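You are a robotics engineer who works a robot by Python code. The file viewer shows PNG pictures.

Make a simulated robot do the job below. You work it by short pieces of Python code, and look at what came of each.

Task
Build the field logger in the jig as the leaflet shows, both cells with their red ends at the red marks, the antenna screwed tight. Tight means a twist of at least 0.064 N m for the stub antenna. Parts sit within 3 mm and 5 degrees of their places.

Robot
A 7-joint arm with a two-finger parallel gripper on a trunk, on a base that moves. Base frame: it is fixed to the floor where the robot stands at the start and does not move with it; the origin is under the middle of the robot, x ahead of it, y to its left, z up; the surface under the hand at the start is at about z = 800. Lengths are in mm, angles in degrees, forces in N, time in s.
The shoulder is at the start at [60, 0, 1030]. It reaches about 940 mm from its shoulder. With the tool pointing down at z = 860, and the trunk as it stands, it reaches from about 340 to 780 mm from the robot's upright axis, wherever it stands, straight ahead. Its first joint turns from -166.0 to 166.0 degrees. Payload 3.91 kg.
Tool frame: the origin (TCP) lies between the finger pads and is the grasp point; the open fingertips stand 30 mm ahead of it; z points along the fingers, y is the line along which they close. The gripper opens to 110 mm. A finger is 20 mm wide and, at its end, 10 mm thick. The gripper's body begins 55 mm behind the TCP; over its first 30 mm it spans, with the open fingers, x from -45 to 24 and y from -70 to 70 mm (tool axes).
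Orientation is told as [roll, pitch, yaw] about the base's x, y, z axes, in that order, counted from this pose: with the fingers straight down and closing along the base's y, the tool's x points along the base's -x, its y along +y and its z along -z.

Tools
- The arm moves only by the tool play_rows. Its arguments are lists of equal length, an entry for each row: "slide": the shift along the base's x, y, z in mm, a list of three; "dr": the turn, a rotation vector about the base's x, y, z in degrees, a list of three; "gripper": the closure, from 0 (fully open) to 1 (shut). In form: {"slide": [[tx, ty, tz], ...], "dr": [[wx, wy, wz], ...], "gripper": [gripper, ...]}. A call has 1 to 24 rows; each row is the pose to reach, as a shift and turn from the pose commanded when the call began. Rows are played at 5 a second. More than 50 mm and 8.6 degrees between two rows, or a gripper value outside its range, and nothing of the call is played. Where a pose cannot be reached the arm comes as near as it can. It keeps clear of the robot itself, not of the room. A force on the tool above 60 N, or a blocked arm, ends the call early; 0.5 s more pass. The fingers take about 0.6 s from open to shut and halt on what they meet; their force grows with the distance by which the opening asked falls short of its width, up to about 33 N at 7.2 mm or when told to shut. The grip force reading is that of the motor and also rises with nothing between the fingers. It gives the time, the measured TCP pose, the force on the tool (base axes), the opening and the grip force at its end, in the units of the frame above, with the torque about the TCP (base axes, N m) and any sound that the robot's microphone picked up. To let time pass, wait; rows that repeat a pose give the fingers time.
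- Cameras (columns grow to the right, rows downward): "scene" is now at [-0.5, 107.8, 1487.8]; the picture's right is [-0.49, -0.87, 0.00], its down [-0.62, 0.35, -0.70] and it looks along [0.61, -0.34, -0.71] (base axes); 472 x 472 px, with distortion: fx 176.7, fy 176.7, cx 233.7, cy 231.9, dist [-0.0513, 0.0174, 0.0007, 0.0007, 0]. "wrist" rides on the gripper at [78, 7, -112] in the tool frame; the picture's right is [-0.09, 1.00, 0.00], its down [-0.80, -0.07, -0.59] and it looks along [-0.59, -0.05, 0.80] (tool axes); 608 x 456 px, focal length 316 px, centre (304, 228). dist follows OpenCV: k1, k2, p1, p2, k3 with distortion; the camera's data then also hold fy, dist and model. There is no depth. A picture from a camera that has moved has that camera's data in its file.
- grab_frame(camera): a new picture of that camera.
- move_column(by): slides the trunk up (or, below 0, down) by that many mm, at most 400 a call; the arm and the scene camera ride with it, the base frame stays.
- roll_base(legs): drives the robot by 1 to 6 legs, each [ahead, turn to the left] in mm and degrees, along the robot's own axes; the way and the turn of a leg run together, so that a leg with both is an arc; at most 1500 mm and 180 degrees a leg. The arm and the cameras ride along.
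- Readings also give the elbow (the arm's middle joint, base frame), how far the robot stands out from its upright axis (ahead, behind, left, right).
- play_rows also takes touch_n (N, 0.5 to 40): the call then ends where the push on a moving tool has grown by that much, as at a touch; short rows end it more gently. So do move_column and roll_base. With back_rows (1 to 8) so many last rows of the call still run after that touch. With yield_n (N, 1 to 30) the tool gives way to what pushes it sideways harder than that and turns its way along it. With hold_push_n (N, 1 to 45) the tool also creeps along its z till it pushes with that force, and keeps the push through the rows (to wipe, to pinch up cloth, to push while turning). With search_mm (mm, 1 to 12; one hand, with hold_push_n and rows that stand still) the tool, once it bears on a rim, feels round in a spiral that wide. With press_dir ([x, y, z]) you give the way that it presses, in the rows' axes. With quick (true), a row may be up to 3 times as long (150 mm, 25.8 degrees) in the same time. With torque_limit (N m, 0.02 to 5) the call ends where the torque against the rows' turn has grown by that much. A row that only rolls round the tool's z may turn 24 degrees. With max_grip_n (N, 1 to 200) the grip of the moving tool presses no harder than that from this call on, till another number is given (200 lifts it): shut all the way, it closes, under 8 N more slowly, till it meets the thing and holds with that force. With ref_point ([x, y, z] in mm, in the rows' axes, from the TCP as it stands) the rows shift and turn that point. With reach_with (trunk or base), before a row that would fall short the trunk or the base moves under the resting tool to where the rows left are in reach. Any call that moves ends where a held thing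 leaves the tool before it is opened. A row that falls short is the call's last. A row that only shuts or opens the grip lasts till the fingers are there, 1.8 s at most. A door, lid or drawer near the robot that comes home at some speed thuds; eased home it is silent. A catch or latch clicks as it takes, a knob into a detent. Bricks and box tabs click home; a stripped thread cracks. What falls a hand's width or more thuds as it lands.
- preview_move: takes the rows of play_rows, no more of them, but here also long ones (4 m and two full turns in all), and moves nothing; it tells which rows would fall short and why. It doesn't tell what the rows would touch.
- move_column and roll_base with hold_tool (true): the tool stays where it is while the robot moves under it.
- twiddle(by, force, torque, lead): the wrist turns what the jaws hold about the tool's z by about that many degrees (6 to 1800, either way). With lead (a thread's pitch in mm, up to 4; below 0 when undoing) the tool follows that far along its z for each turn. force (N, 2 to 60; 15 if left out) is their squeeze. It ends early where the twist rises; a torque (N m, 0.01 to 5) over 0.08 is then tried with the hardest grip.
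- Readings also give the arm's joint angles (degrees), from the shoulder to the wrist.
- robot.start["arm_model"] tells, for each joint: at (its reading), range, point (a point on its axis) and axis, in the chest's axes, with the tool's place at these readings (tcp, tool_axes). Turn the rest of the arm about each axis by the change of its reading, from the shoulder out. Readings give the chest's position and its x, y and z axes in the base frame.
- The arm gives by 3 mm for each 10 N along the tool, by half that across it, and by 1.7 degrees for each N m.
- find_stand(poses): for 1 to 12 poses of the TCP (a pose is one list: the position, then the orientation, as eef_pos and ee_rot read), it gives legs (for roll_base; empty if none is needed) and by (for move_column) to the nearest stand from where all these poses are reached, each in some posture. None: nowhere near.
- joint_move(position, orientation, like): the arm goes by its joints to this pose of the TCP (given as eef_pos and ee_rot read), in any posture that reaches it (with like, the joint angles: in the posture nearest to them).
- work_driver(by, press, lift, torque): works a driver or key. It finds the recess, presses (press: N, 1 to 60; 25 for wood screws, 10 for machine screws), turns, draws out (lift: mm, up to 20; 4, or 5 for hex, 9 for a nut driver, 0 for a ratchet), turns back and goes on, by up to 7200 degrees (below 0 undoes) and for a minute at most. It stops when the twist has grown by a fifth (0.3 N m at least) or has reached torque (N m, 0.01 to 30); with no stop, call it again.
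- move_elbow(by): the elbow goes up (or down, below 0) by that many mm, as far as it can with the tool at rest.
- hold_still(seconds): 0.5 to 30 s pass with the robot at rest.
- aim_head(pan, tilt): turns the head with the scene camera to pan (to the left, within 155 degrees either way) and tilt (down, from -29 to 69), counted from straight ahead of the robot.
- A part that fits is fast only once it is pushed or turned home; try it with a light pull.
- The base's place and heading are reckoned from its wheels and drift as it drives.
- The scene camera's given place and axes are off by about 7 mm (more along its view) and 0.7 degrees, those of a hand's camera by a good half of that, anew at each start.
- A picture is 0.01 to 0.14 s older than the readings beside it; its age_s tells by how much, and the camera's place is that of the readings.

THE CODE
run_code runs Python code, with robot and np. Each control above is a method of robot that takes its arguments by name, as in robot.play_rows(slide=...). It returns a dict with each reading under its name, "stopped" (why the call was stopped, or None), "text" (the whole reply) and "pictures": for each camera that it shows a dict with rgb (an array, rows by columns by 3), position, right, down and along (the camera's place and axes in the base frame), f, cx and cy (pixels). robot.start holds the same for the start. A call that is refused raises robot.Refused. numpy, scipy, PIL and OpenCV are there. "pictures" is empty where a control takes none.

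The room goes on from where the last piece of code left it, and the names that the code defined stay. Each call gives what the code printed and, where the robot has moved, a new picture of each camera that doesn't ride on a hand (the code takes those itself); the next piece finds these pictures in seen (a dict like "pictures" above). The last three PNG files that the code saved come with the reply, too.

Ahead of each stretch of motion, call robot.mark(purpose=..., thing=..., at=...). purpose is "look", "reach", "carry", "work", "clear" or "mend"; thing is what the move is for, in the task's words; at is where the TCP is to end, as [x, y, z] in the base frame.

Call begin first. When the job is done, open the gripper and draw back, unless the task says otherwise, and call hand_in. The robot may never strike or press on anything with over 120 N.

Request:
begin()

```text
The code runs in /workdir/runs/start0.
time_s: 0.0
eef_pos: [381.7, -155.6, 1148.3]
ee_rot: [0.0, 0.0, 0.0]
contact_force: [0.2, -0.2, -0.4]
wrist_torque: [-0.01, -0.03, 0.01]
opening: 110.0
grasp_force: 0.0
joint angles: [17.7, -4.3, -7.7, 109.9, -0.6, 74.3, -25.2]
elbow: [65.2, -8.1, 1414.5]
trunk travel left (down, up): [-475.0, 135.0]
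robot x, y, heading: [3.5, 0.2, 0.1]
stands out: [433.0, 250.0, 258.0, 258.0]
chest position: [-0.3, 0.0, 1029.8]
chest axes: [[1.0, 0.0, 0.0], [0.0, 1.0, 0.0], [0.0, 0.0, 1.0]]
head pan, tilt: [-29.1, 45.3]
at 0 s; pictures: scene
```

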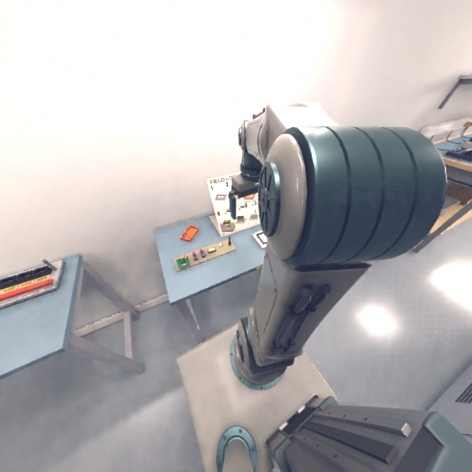

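```python
from PIL import Image
import cv2, json
print({k:v for k,v in robot.start.items() if k not in('pictures',)})
r=robot.grab_frame(camera='wrist')
print(r.keys())
for k,p in r['pictures'].items():
    print(k,{a:b for a,b in p.items() if a!='rgb'})
w=r['pictures']['wrist']
Image.fromarray(w['rgb']).resize((1216,912),Image.LANCZOS).save('w0.png')
s=robot.start['pictures']['scene']
print({a:b for a,b in s.items() if a!='rgb'})
Image.fromarray(s['rgb'][150:320,140:310]).resize((1020,1020),Image.LANCZOS).save('s0.png')
```

```text
{'stopped': None, 'text': 'time_s: 0.0\neef_pos: [381.7, -155.6, 1148.3]\nee_rot: [0.0, 0.0, 0.0]\ncontact_force: [0.2, -0.2, -0.4]\nwrist_torque: [-0.01, -0.03, 0.01]\nopening: 110.0\ngrasp_force: 0.0\njoint angles: [17.7, -4.3, -7.7, 109.9, -0.6, 74.3, -25.2]\nelbow: [65.2, -8.1, 1414.5]\ntrunk travel left (down, up): [-475.0, 135.0]\nrobot x, y, heading: [3.5, 0.2, 0.1]\nstands out: [433.0, 250.0, 258.0, 258.0]\nchest position: [-0.3, 0.0, 1029.8]\nchest axes: [[1.0, 0.0, 0.0], [0.0, 1.0, 0.0], [0.0, 0.0, 1.0]]\nhead pan, tilt: [-29.1, 45.3]', 'time_s': 0.0, 'eef_pos': [381.7, -155.6, 1148.3], 'ee_rot': [0.0, 0.0, 0.0], 'contact_force': [0.2, -0.2, -0.4], 'wrist_torque': [-0.01, -0.03, 0.01], 'opening': 110.0, 'grasp_force': 0.0, 'joint angles': [17.7, -4.3, -7.7, 109.9, -0.6, 74.3, -25.2], 'elbow': [65.2, -8.1, 1414.5], 'trunk travel left (down, up)': [-475.0, 135.0], 'robot x, y, heading': [3.5, 0.2, 0.1], 'stands out': [433.0, 250.0, 258.0, 258.0], 'chest position': [-0.3, 0.0, 1029.8], 'chest axes': [[1.0, 0.0, 0.0], [0.0, 1.0, 0.0], [0.0, 0.0, 1.0]], 'head pan, tilt': [-29.1, 45.3], 'arm_model': {'at': [17.71, -4.26, -7.66, 109.89, -0.58, 74.33, -25.19], 'range': [[-164.0, 164.0], [-84.0, 118.0], [-147.0, 147.0], [2.0, 147.0], [-164.0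, 164.0], [-115.0, 115.0], [-172.0, 172.0]], 'point': [[60.0, 0.0, -159.9], [60.0, 0.0, 0.1], [51.9, 2.5, 113.7], [67.1, -7.6, 381.8], [173.8, -58.2, 387.9], [381.2, -155.8, 323.7], [381.2, -155.7, 253.7]], 'axis': [[0.0, 0.0, -1.0], [0.3042, 0.9526, 0.0], [-0.0708, 0.0226, 0.9972], [0.4281, 0.9037, 0.0099], [0.8713, -0.4098, -0.2701], [0.4256, 0.9049, 0.0001], [0.0, 0.0001, -1.0]], 'slides': [False, False, False, False, False, False, False], 'tcp': [381.2, -155.7, 118.7], 'tool_axes': [[-1.0, 0.0, 0.0], [0.0, 1.0, 0.0001], [0.0, 0.0001, -1.0]]}}
dict_keys(['stopped', 'text', 'taken', 'pictures'])
wrist {'position': array([ 303.3, -150.7, 1258.8]), 'right': array([ 8.86e-02,  9.96e-01, -6.00e-04]), 'down': array([ 0.8007, -0.0709,  0.5949]), 'along': array([ 0.5925, -0.0532, -0.8038]), 'f': 315.7, 'cx': 304.0, 'cy': 228.0, 'age_s': 0.036}
{'position': array([-5.0000e-01,  1.0780e+02,  1.4878e+03]), 'right': array([-0.4864, -0.8737,  0.    ]), 'down': array([-0.6206,  0.3455, -0.7039]), 'along': array([ 0.615 , -0.3424, -0.7103]), 'f': 176.7, 'cx': 233.7, 'cy': 231.9, 'fy': 176.7, 'dist': array([-0.0513,  0.0174,  0.0007,  0.0007,  0.    ]), 'model': 'radial', 'age_s': 0.033}
at 0 s; pictures: w0.png, s0.png
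```

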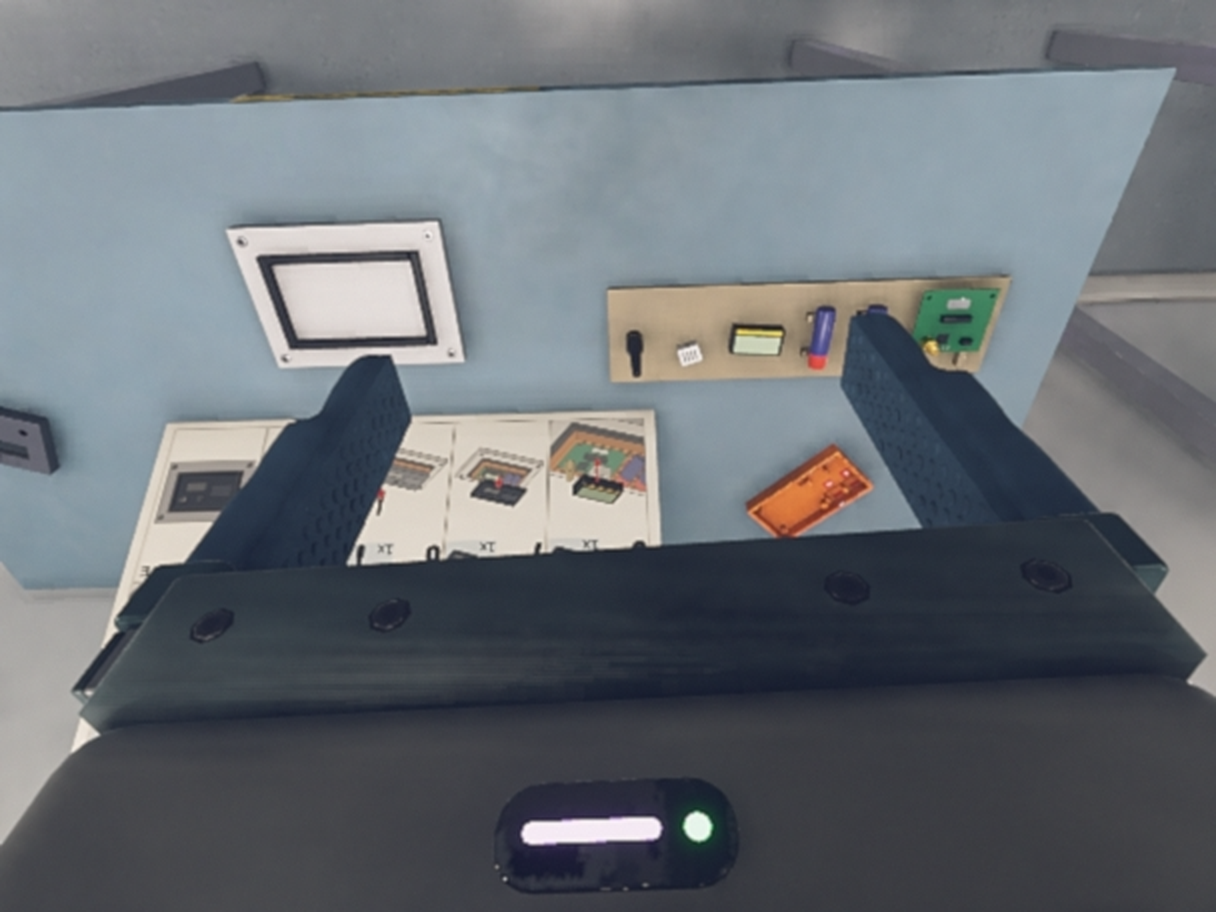

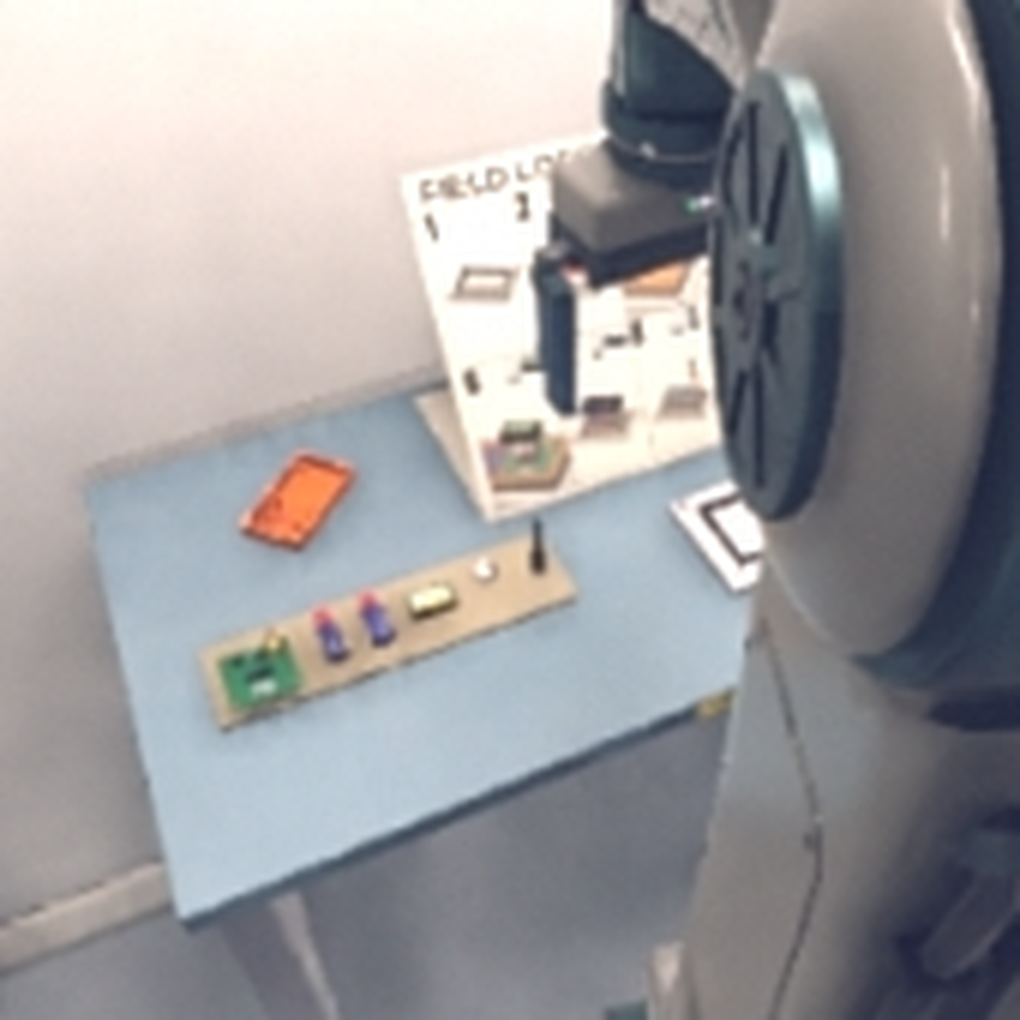

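```python
from scipy.spatial.transform import Rotation as Rot
def ray(p,u,v):
    x=(u-p['cx'])/p['f']; y=(v-p['cy'])/p.get('fy',p['f'])
    if 'dist' in p:
        K=np.array([[p['f'],0,p['cx']],[0,p.get('fy',p['f']),p['cy']],[0,0,1.]])
        x,y=cv2.undistortPoints(np.array([[[u,v]]],float),K,np.array(p['dist'],float))[0,0]
    d=np.array(p['right'])*x+np.array(p['down'])*y+np.array(p['along'])
    return d/np.linalg.norm(d)
def onz(p,u,v,z):
    d=ray(p,u,v); o=np.array(p['position']); return o+d*(z-o[2])/d[2]
def proj(p,X):
    X=np.atleast_2d(np.array(X,float))-np.array(p['position'])
    M=np.array([p['right'],p['down'],p['along']]).T
    c=np.linalg.solve(M,X.T).T
    if 'dist' in p:
        K=np.array([[p['f'],0,p['cx']],[0,p.get('fy',p['f']),p['cy']],[0,0,1.]])
        return cv2.projectPoints(c,np.zeros(3),np.zeros(3),K,np.array(p['dist'],float))[0][:,0]
    return np.c_[c[:,0]/c[:,2]*p['f']+p['cx'],c[:,1]/c[:,2]*p['f']+p['cy']]
def tri(obs):
    A=np.zeros((3,3));b=np.zeros(3)
    for p,u,v in obs:
        d=ray(p,u,v);M=np.eye(3)-np.outer(d,d);A+=M;b+=M@np.array(p['position'])
    X=np.linalg.solve(A,b)
    return X,[np.round(proj(p,X)[0]-[u,v],1) for p,u,v in obs]
np.set_printoptions(precision=1,suppress=True)
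w0=w;s0=s
def W(u,v): return (w0,u/2-.25,v/2-.25)
def S(u,v): return (s0,140+(u+.5)/6-.5,150+(v+.5)/6-.5)
for n,a,b in [('table near left',(1175,68),(183,920)),('tray nl',(1011,277),(222,728)),('tray nr',(608,289),(576,597)),('leaf bl',(655,410),(490,520)),('jig nl',(441,219),(740,592)),('jig fl',(464,361),(670,503))]:
    print(n,tri([W(*a),S(*b)]))
for n,a in [('jig',(227,228)),('jig',(441,219)),('jig',(464,361)),('jig',(279,367)),('leafBR',(167,424)),('leafBL',(655,410)),('lid',(30,440)),('shell',(810,490)),('pcb',(955,320)),('cell',(820,340)),('disp',(757,340)),('sensor',(690,353)),('ant',(634,340))]:
    print(n,onz(*W(*a),800))
print(ray(*S(402,178)), onz(*S(415,397),800))
for z in (1000,1050,1100): print(onz(*S(402,178),z))
```

```text
table near left (array([370.8, 189.2, 806.4]), [array([-0.9, -1.6]), array([-0.4, -0.4])])
tray nl (array([494.4, 123.1, 814.6]), [array([-0.4, -0.7]), array([-0.2, -0.2])])
tray nr (array([ 479.2, -168.1,  810.2]), [array([-0.8, -0.9]), array([-0.3, -0.2])])
leaf bl (array([ 575.8, -138.5,  828.6]), [array([-0.5, -0.8]), array([-0.2, -0.2])])
jig nl (array([ 413.9, -279.4,  820. ]), [array([-4. , -2.6]), array([-1.2, -0.2])])
jig fl (array([ 518. , -282.5,  829.1]), [array([-1.5, -1.2]), array([-0.5, -0.2])])
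jig [ 415.5 -434.1  800. ]
jig [ 422.9 -280.5  800. ]
jig [ 534.9 -289.5  800. ]
jig [ 526.9 -441.6  800. ]
leafBR [ 572.5 -561.1  800. ]
leafBL [ 595.6 -137.   800. ]
lid [ 578.1 -690.8  800. ]
shell [697.3   4.3 800. ]
pcb [533.5  99.5 800. ]
cell [541.5  -3.3 800. ]
disp [537.1 -53.2 800. ]
sensor [ 543.9 -106.4  800. ]
ant [ 528.5 -150.6  800. ]
[ 0.8 -0.3 -0.5] [ 788.3 -158.9  800. ]
[ 855.8 -196.1 1000. ]
[ 768. -165. 1050.]
[ 680.2 -133.8 1100. ]
at 0 s; pictures: none, as the robot has not moved
```

```python
R0=np.diag([-1.,1,-1])
def Rof(e): return Rot.from_euler('xyz',e,degrees=True).as_matrix()@R0
def Eof(R): return Rot.from_matrix(R@R0).as_euler('xyz',degrees=True)
st={'r':robot.start,'g':0.0}
LOG=[]
def upd(r,show=True):
    st['r']=r; LOG.append(r['text'])
    if show:
        keys=('eef_pos','ee_rot','contact_force','wrist_torque','opening','grasp_force','joint angles')
        skip=('time_s','elbow','trunk','robot x','stands','chest','head')
        print(' | '.join(l for l in r['text'].split('\n') if not l.startswith(skip)), '| STOP:',r['stopped'])
    return r
def pos(): return np.array(st['r']['eef_pos'],float)
def ori(): return Rof(st['r']['ee_rot'])
def gof(op): return float(np.clip(1-op/110.,0,1))
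def plan(wps,v=36,wv=7.0,ease=True,g0=None,hold=0,rad=25):
    # wps: list of (pos, euler or None, gripper or None); smooth rows from the present pose
    P=[pos()];Rs=[ori()];G=[st['g'] if g0 is None else g0]
    for wp in wps:
        p,e,g=(list(wp)+[None,None])[:3]
        P.append(np.array(p,float)); Rs.append(Rs[-1] if e is None else (Rof(e) if np.ndim(e)==1 else e)); G.append(G[-1] if g is None else g)
    L=[max(np.linalg.norm(P[i+1]-P[i])/v,np.degrees(Rot.from_matrix(Rs[i+1]@Rs[i].T).magnitude())/wv,1e-3) for i in range(len(P)-1)]
    C=np.r_[0,np.cumsum(L)];T=C[-1]
    n=int(np.ceil(T+(2 if ease else 0))); n=max(n,1)
    wts=np.ones(n)
    if ease and n>=5: wts[0]=wts[-1]=.33; wts[1]=wts[-2]=.67
    elif ease and n>=3: wts[0]=wts[-1]=.5
    ss=np.cumsum(wts)/wts.sum()*T
    def at(s):
        s=np.clip(s,0,T);i=min(np.searchsorted(C,s,side='right')-1,len(L)-1);t=(s-C[i])/L[i]
        rv=Rot.from_matrix(Rs[i+1]@Rs[i].T).as_rotvec()
        return P[i]+t*(P[i+1]-P[i]),Rot.from_rotvec(rv*t).as_matrix()@Rs[i],G[i]+t*(G[i+1]-G[i])
    sl=[];dr=[];gg=[]
    for s in ss:
        p,R,g=at(s)
        h=min(rad/v,s,T-s)
        if h>1e-6: p=np.mean([at(s+h*k)[0] for k in np.linspace(-1,1,9)],0)
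        sl.append((p-P[0]).tolist());dr.append(np.degrees(Rot.from_matrix(R@Rs[0].T).as_rotvec()).tolist());gg.append(float(np.clip(g,0,1)))
    for k in range(hold): sl.append(sl[-1]);dr.append(dr[-1]);gg.append(gg[-1])
    return dict(slide=sl,dr=dr,gripper=gg)
def go(wps,v=36,wv=7.0,ease=True,hold=0,rad=25,g0=None,**kw):
    rows=plan(wps,v,wv,ease,g0,hold,rad)
    assert len(rows['slide'])<=24,len(rows['slide'])
    r=robot.play_rows(**rows,**kw); st['g']=rows['gripper'][-1]
    return upd(r)
def prev(wps,**k):
    rows=plan(wps,**k); print(len(rows['slide']),robot.preview_move(**rows)['text'])
PICS={}
def snap(name,sc=2,flip=True,save=True):
    p=robot.grab_frame(camera='wrist')['pictures']['wrist']; p['tcp']=pos(); p['R']=ori(); p['op']=st['r']['opening']; PICS[name]=p
    if save:
        im=Image.fromarray(p['rgb']).resize((608*sc,456*sc),Image.LANCZOS)
        (im.rotate(180) if flip else im).save(name+'.png')
    return p
def crop(p,u0,v0,u1,v1,sc,name,flip=False):
    im=Image.fromarray(p['rgb'][v0:v1,u0:u1]).resize(((u1-u0)*sc,(v1-v0)*sc),Image.BICUBIC)
    (im.rotate(180) if flip else im).save(name+'.png')
# camera in the tool frame
camT=Rof([0,0,0]).T@(w0['position']-np.array(robot.start['eef_pos']))
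camM=Rof([0,0,0]).T@np.array([w0['right'],w0['down'],w0['along']]).T
print(camT,camM)
def fake(p,e):
    R=Rof(e);M=R@camM
    return dict(position=np.array(p)+R@camT,right=M[:,0],down=M[:,1],along=M[:,2],f=315.7,cx=304,cy=228)
LF=np.array([[578,-138,820],[556,-557,820],[712,-145,1082],[690,-564,1082]])
for p,e in [([492,-345,1060],[0,-40,0]),([500,-345,1055],[0,-40,0]),([500,-345,1055],[-4,-40,0]),([500,-345,1055],[-4,-40,3])]:
    print(proj(fake(p,e),LF).ravel())
prev([([500,-345,1055],[-4,-40,3])])
```

```text
[  78.4    4.9 -110.5] [[-0.1 -0.8 -0.6]
 [ 1.  -0.1 -0.1]
 [ 0.  -0.6  0.8]]
[543.6 -47.   44.3 -16.8 510.2 280.5 113.9 303.6]
[551.7 -52.9  34.9 -21.6 515.6 284.8 108.4 308.6]
[585.  -57.7  64.  -23.  531.2 295.  122.3 296.9]
[569.  -42.2  49.4 -36.3 513.5 295.3 106.  296.7]
9 every row is in reach
at 0 s; pictures: scene
```

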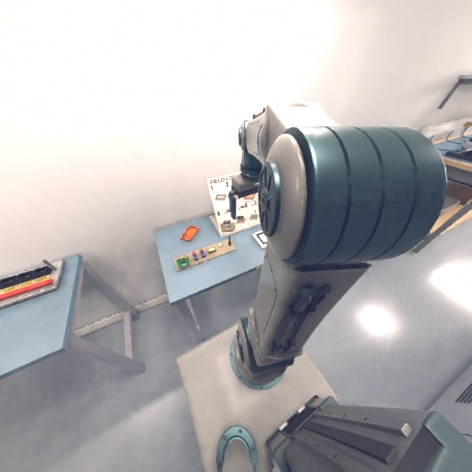

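```python
p,e=[478,-345,1058],[-3,-35,3]
print(proj(fake(p,e),LF).ravel())
robot.mark(purpose='look',thing='leaflet',at=p)
go([(p,e,0)])
L1=snap('leaf1')
```

```text
[530.3  12.7  81.4  14.5 502.3 310.6 112.4 313.6]
eef_pos: [478.5, -346.3, 1057.3] | ee_rot: [-3.0, -34.9, 2.8] | contact_force: [0.0, -0.5, -0.6] | wrist_torque: [-0.04, 0.03, 0.02] | opening: 110.0 | grasp_force: 0.1 | joint angles: [37.6, 16.4, -13.2, 106.9, 46.4, 41.4, -83.0] | joints allow a turn about the tool's z of: [270.0, -180.0] | STOP: None
at 2 s; pictures: scene, leaf1.png
```

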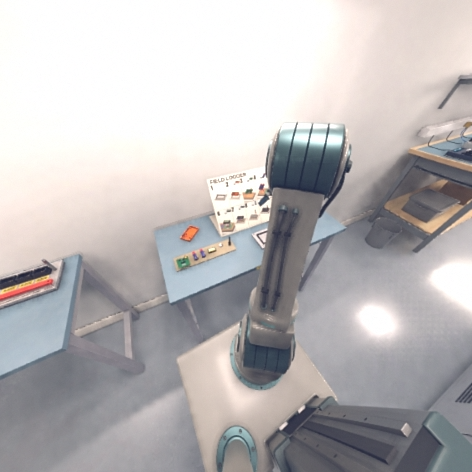

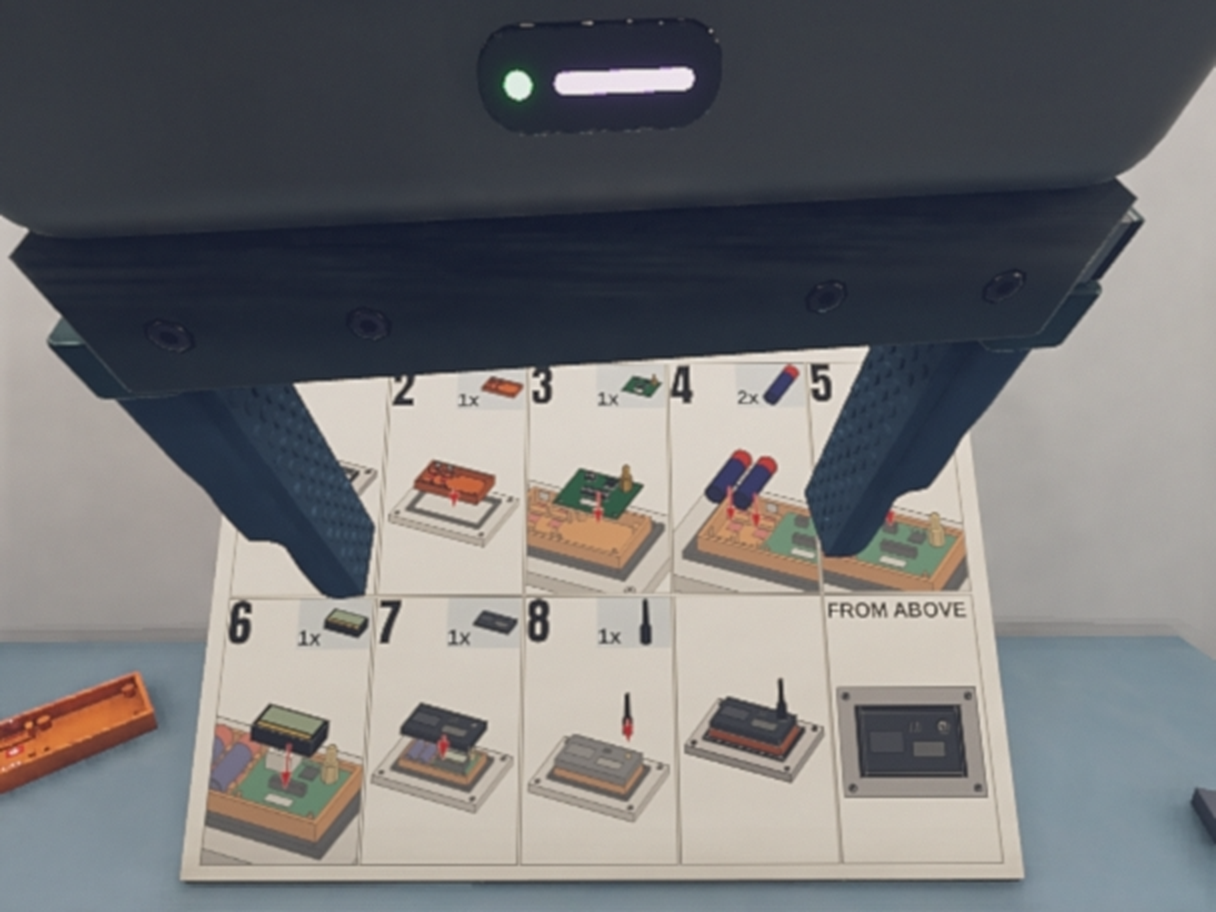

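```python
def cropf(p,x0,y0,x1,y1,sc,name):
    # coordinates in the flipped 2x picture
    crop(p,608-x1//2,456-y1//2,608-x0//2,456-y0//2,sc,name,True)
cropf(L1,380,350,980,610,5,'a')
cropf(L1,190,590,690,880,6,'b')
cropf(L1,660,590,1020,880,7,'c')
```

```text
at 2 s; pictures: a.png, b.png, c.png
```

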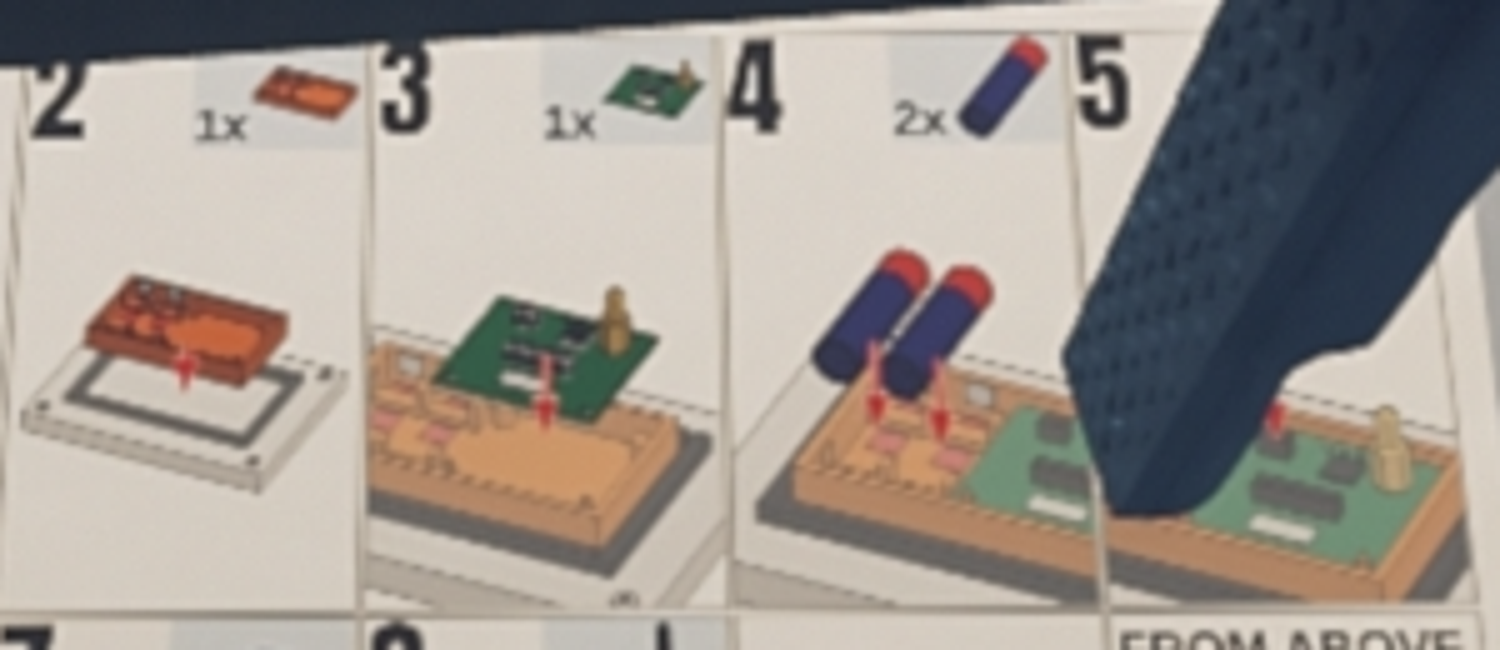

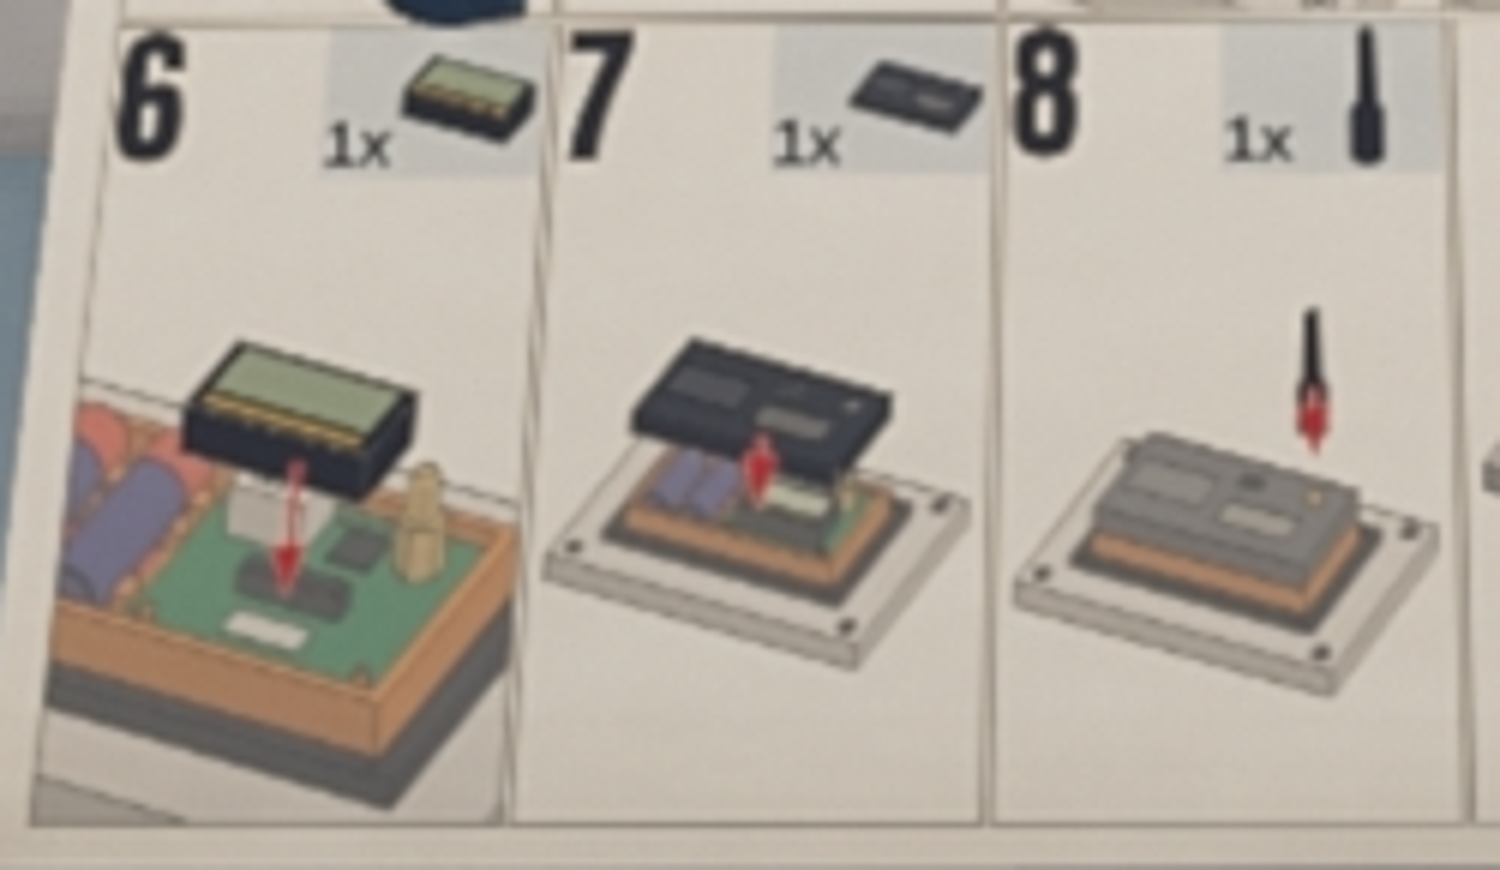

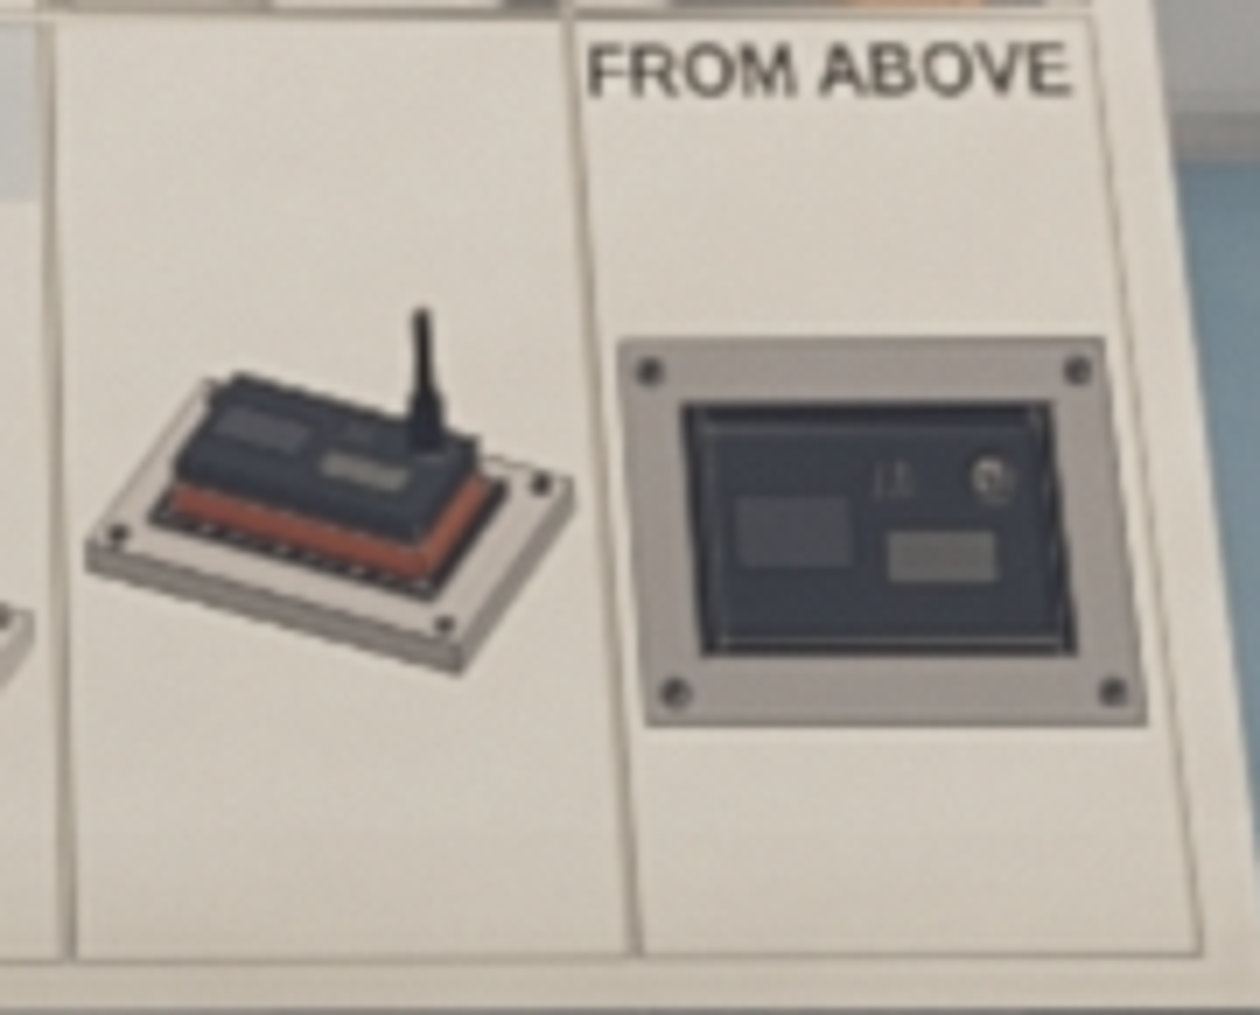

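```python
np.set_printoptions(precision=3,suppress=True)
def camin(p): return p['R'].T@(p['position']-p['tcp']), p['R'].T@np.array([p['right'],p['down'],p['along']]).T
print(camin(L1))
p,e=[482,-232,1075],[-3,-35,3]
robot.mark(purpose='look',thing='leaflet steps 1 and 5, on the way to the shell',at=p)
go([(p,e,0)])
L2=snap('leaf2')
print(camin(L2))
```

```text
(array([  78.44 ,    4.45 , -110.705]), array([[-0.086, -0.802, -0.591],
       [ 0.996, -0.071, -0.049],
       [-0.003, -0.593,  0.805]]))
eef_pos: [481.2, -230.8, 1076.5] | ee_rot: [-3.1, -34.9, 3.3] | contact_force: [-0.7, -0.5, 0.9] | wrist_torque: [0.0, 0.01, -0.01] | opening: 110.0 | grasp_force: 0.0 | joint angles: [27.2, 4.3, -9.9, 119.2, 39.1, 32.7, -68.2] | joints allow a turn about the tool's z of: [240.0, -100.0] | STOP: None
(array([  77.623,    5.057, -109.697]), array([[-0.087, -0.8  , -0.594],
       [ 0.996, -0.07 , -0.051],
       [-0.001, -0.596,  0.803]]))
at 4 s; pictures: scene, leaf2.png
```

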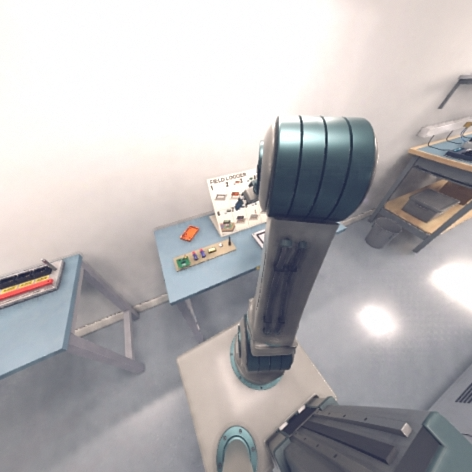

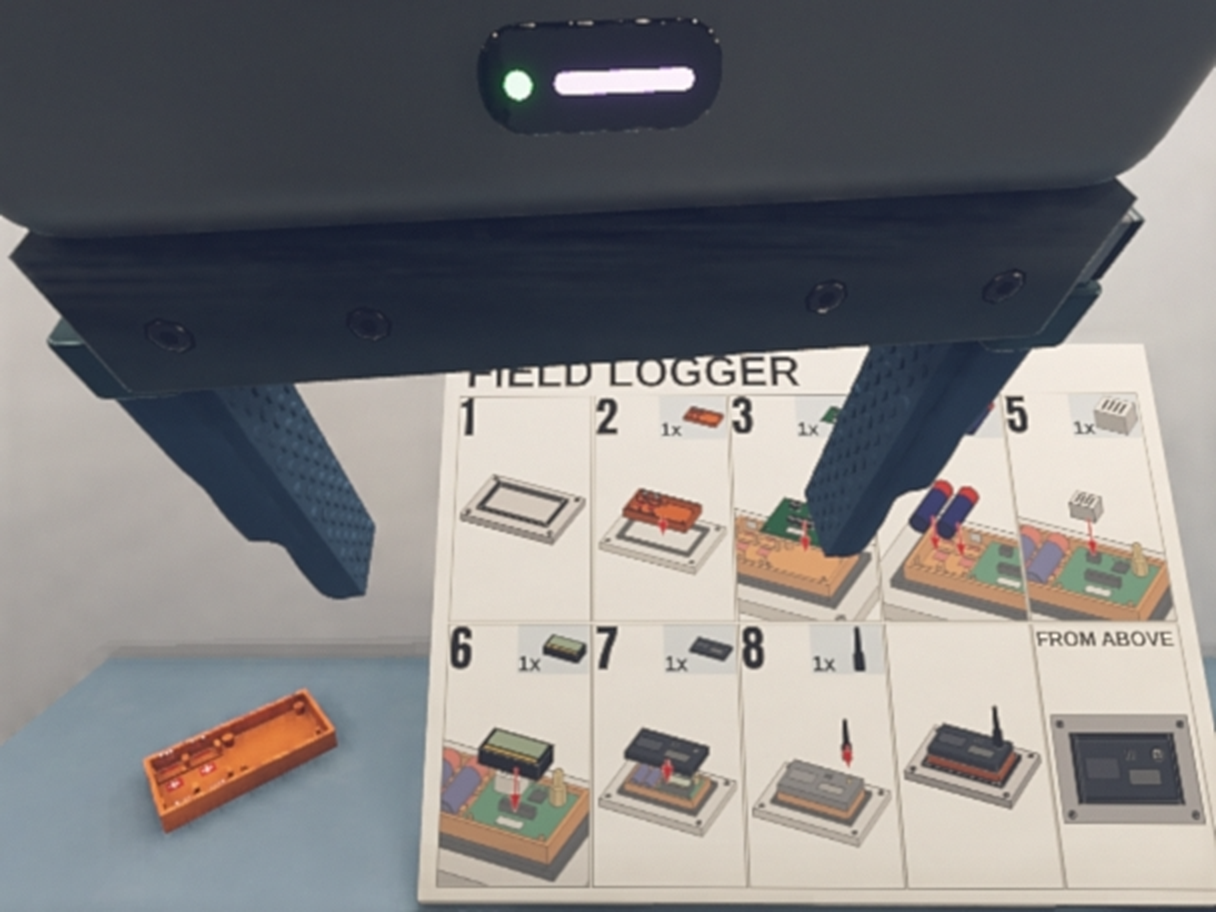

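```python
cropf(L2,990,390,1190,630,10,'a')
cropf(L2,120,670,360,850,10,'b')
crop(w0,360,210,450,280,14,'c',True)
```

```text
at 4 s; pictures: a.png, b.png, c.png
```

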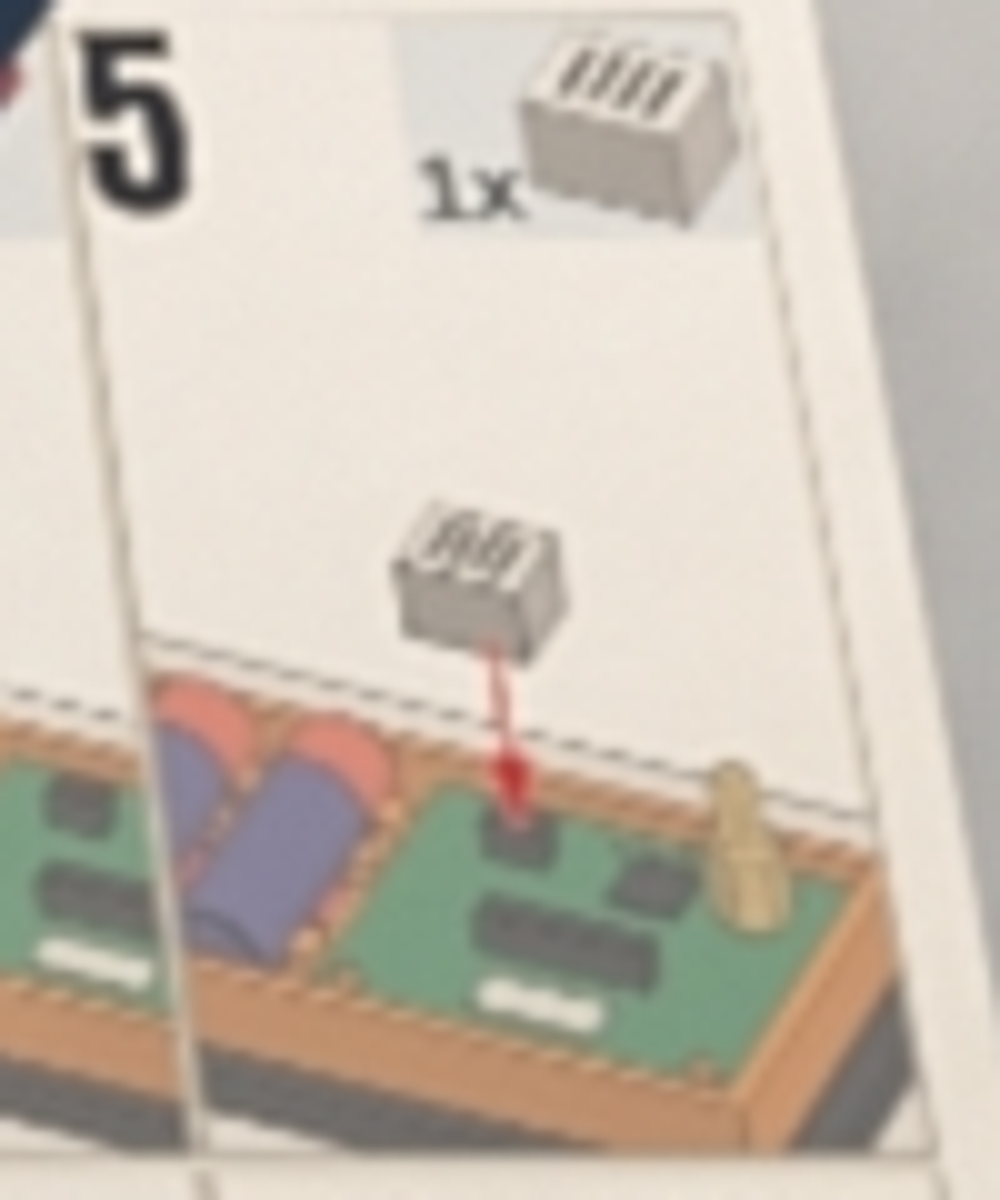

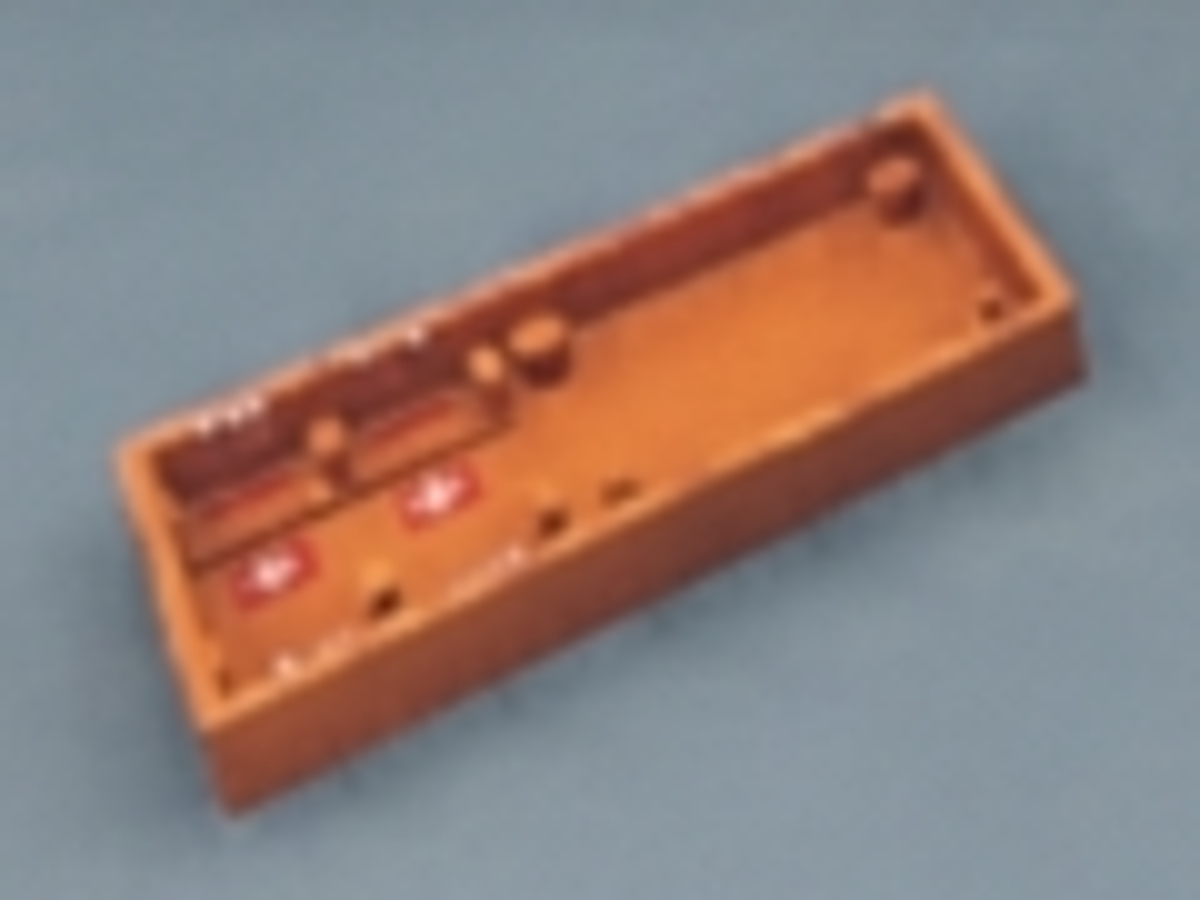

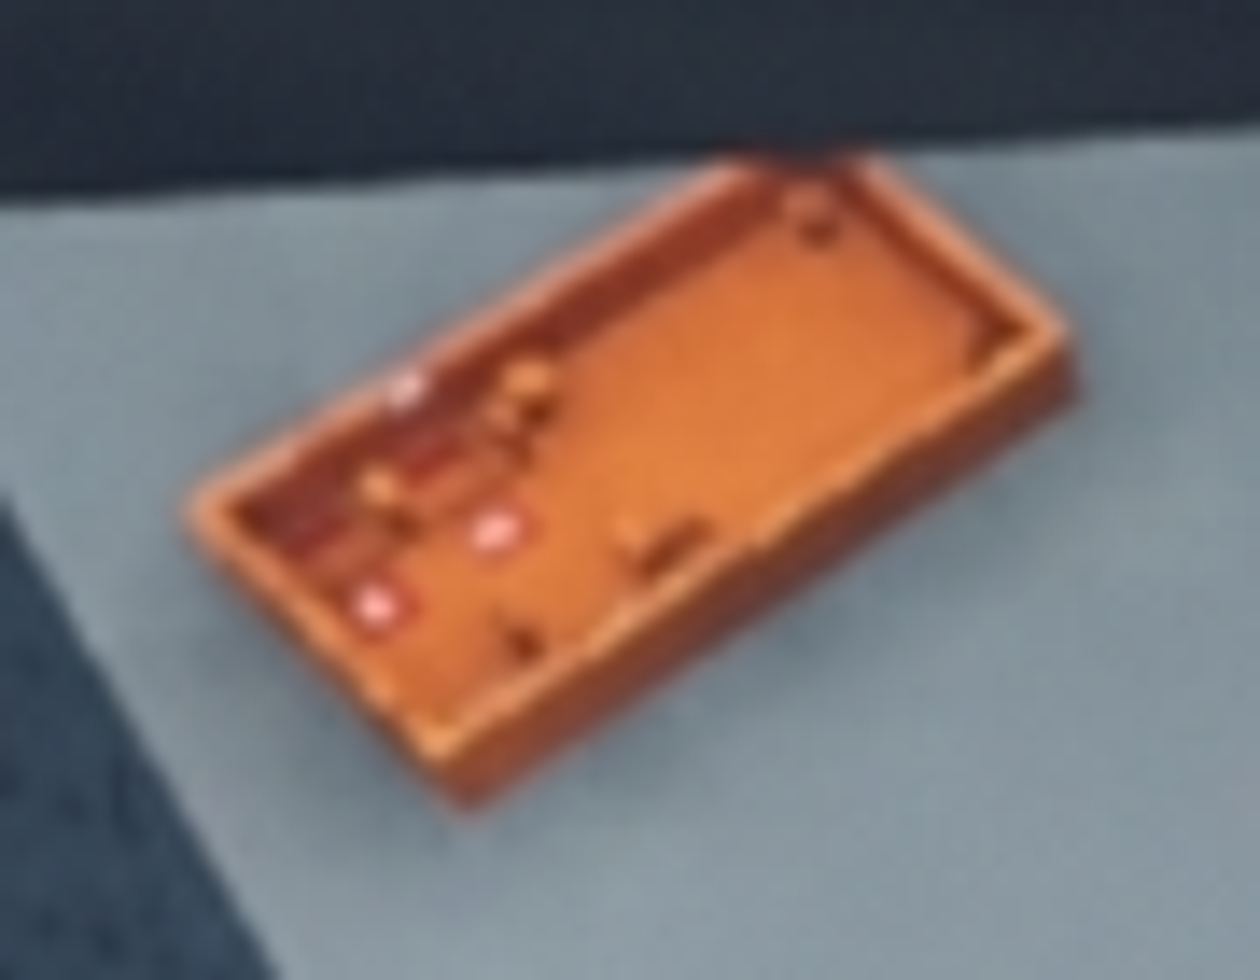

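```python
np.set_printoptions(precision=1,suppress=True)
def cf(p,u1,v1,sc): # flipped crop whose right/bottom bounds in the raw picture are u1,v1
    return lambda x,y:(p,u1-(x/sc)-.5,v1-(y/sc)-.5)
B=cf(L2,608-60,456-335,10); C=cf(w0,450,280,14)
pts={}
for n,b,c in [('FL',(114,450),(182,508)),('NL',(203,728),(436,765)),('NR',(1076,296),(1070,325)),('NLb',(230,820),(470,815)),('NRb',(1090,380),(1082,398)),('plus1',(273,573),(377,604)),('plus2',(438,495),(497,527))]:
    X,e=tri([B(*b),C(*c)]);pts[n]=X;print(n,X,e)
pts['FR']=onz(*B(932,88),pts['NR'][2]);print(pts['FR'])
print(np.linalg.norm(pts['NL']-pts['NR']),np.linalg.norm(pts['NL']-pts['FL']))
d=pts['NR']-pts['NL'];print(np.degrees(np.arctan2(d[1],d[0])))
print((pts['FL']+pts['NR'])/2)
```

```text
FL [690.4  58.6 809.7] [array([ 0., -0.]), array([-0.,  0.])]
NL [644.5  19.5 811.5] [array([ 0.4, -0.5]), array([-0.1,  0.3])]
NR [710.7 -56.1 811. ] [array([-0.2,  0.2]), array([ 0.1, -0.2])]
NLb [645.7  19.6 797.5] [array([-0.2,  0.3]), array([ 0.1, -0.2])]
NRb [711.9 -55.1 795.3] [array([ 0. , -0.1]), array([-0.,  0.])]
plus1 [681.4  35.8 797.9] [array([-0.1,  0.1]), array([ 0. , -0.1])]
plus2 [692.8  21.4 798.5] [array([-0.1,  0.2]), array([ 0. , -0.1])]
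[754.8 -19.1 811. ]
100.51863646184871 60.34655111821507
-48.75663604575968
[700.6   1.3 810.4]
at 4 s; pictures: none, as the robot has not moved
```

```python
p,e=[555,-45,950],[0,0,-12]
for n,X in dict(pcb=(533,99,810),ant=(528,-150,840),shell=(700,1,810)).items(): print(n,proj(fake(p,e),X))
robot.mark(purpose='reach',thing='orange bottom shell',at=[700,1,833])
go([(p,e,0)])
T1=snap('tray1'); print(camin(T1)[0])
```

```text
pcb [[504.2  22.7]]
ant [[156.4 138.9]]
shell [[390.9 242.4]]
eef_pos: [555.8, -43.8, 950.2] | ee_rot: [0.3, -0.2, -12.3] | contact_force: [-0.1, 0.5, -0.2] | wrist_torque: [-0.03, 0.01, 0.02] | opening: 110.0 | grasp_force: 0.1 | joint angles: [-2.3, 27.1, -9.6, 103.3, 5.9, 50.0, 2.2] | joints allow a turn about the tool's z of: [210.0, -230.0] | STOP: None
[  76.8    5.5 -111.2]
at 6 s; pictures: scene, tray1.png
```

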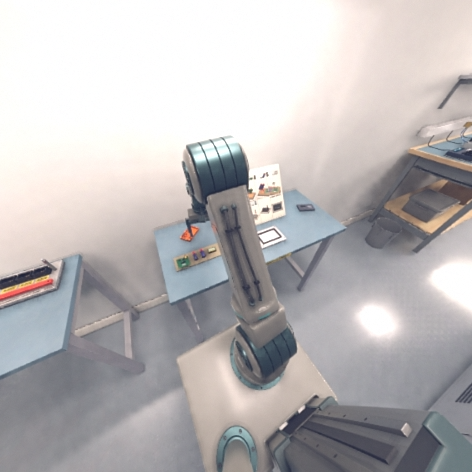

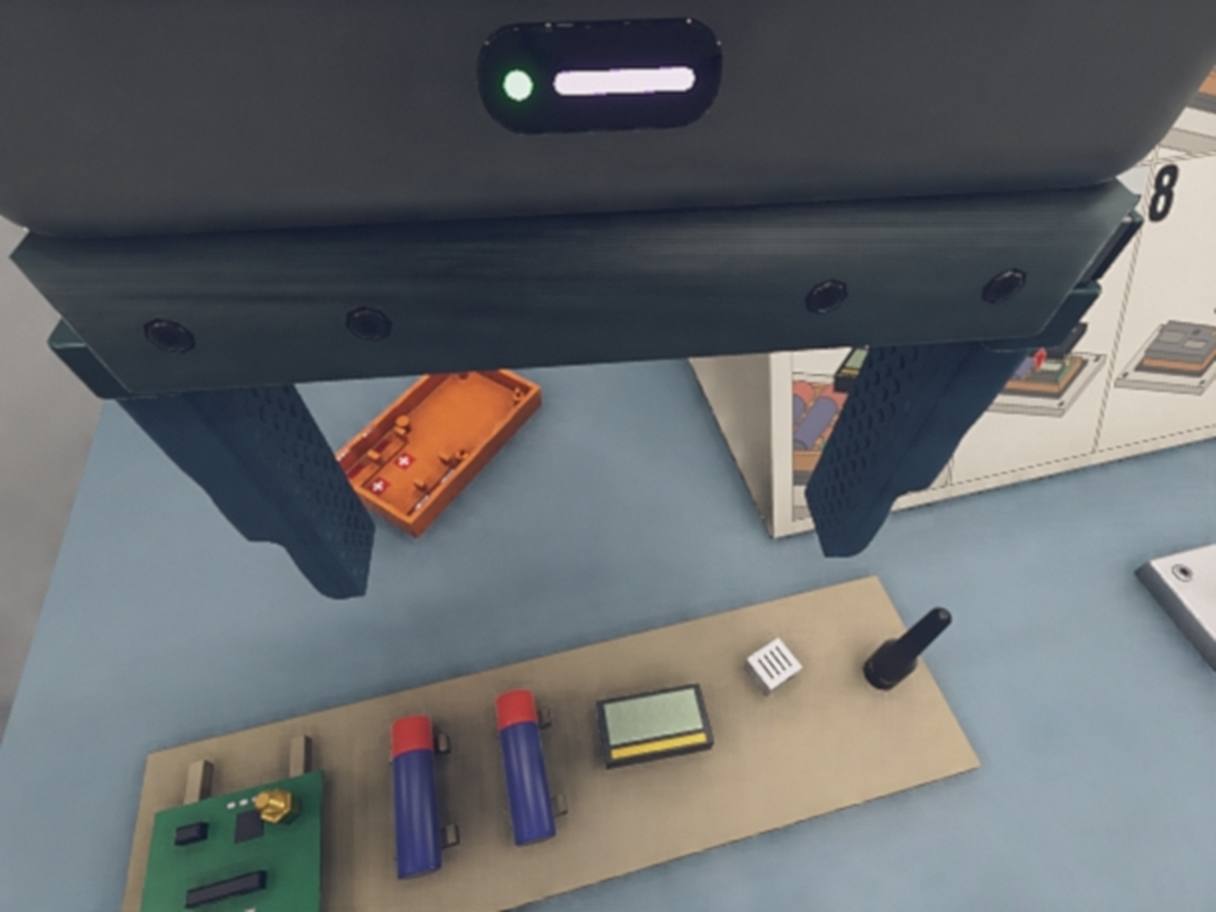

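```python
p,e=[700,1,872],[0,0,-49]
go([([670,-5,915],[0,0,-42],gof(95)),(p,e,gof(86))])
S1=snap('shell1'); print(camin(S1)[0])
crop(S1,200,20,420,260,5,'a',True)
```

```text
eef_pos: [698.7, -0.5, 870.4] | ee_rot: [-0.5, 0.0, -48.9] | contact_force: [0.1, -0.1, 0.3] | wrist_torque: [-0.02, 0.05, 0.03] | opening: 85.9 | grasp_force: 0.0 | joint angles: [-8.6, 53.6, -15.7, 69.7, 14.3, 59.0, 40.5] | joints allow a turn about the tool's z of: [150.0, -250.0] | STOP: None
[  76.8    7.4 -110.2]
at 9 s; pictures: scene, shell1.png, a.png
```

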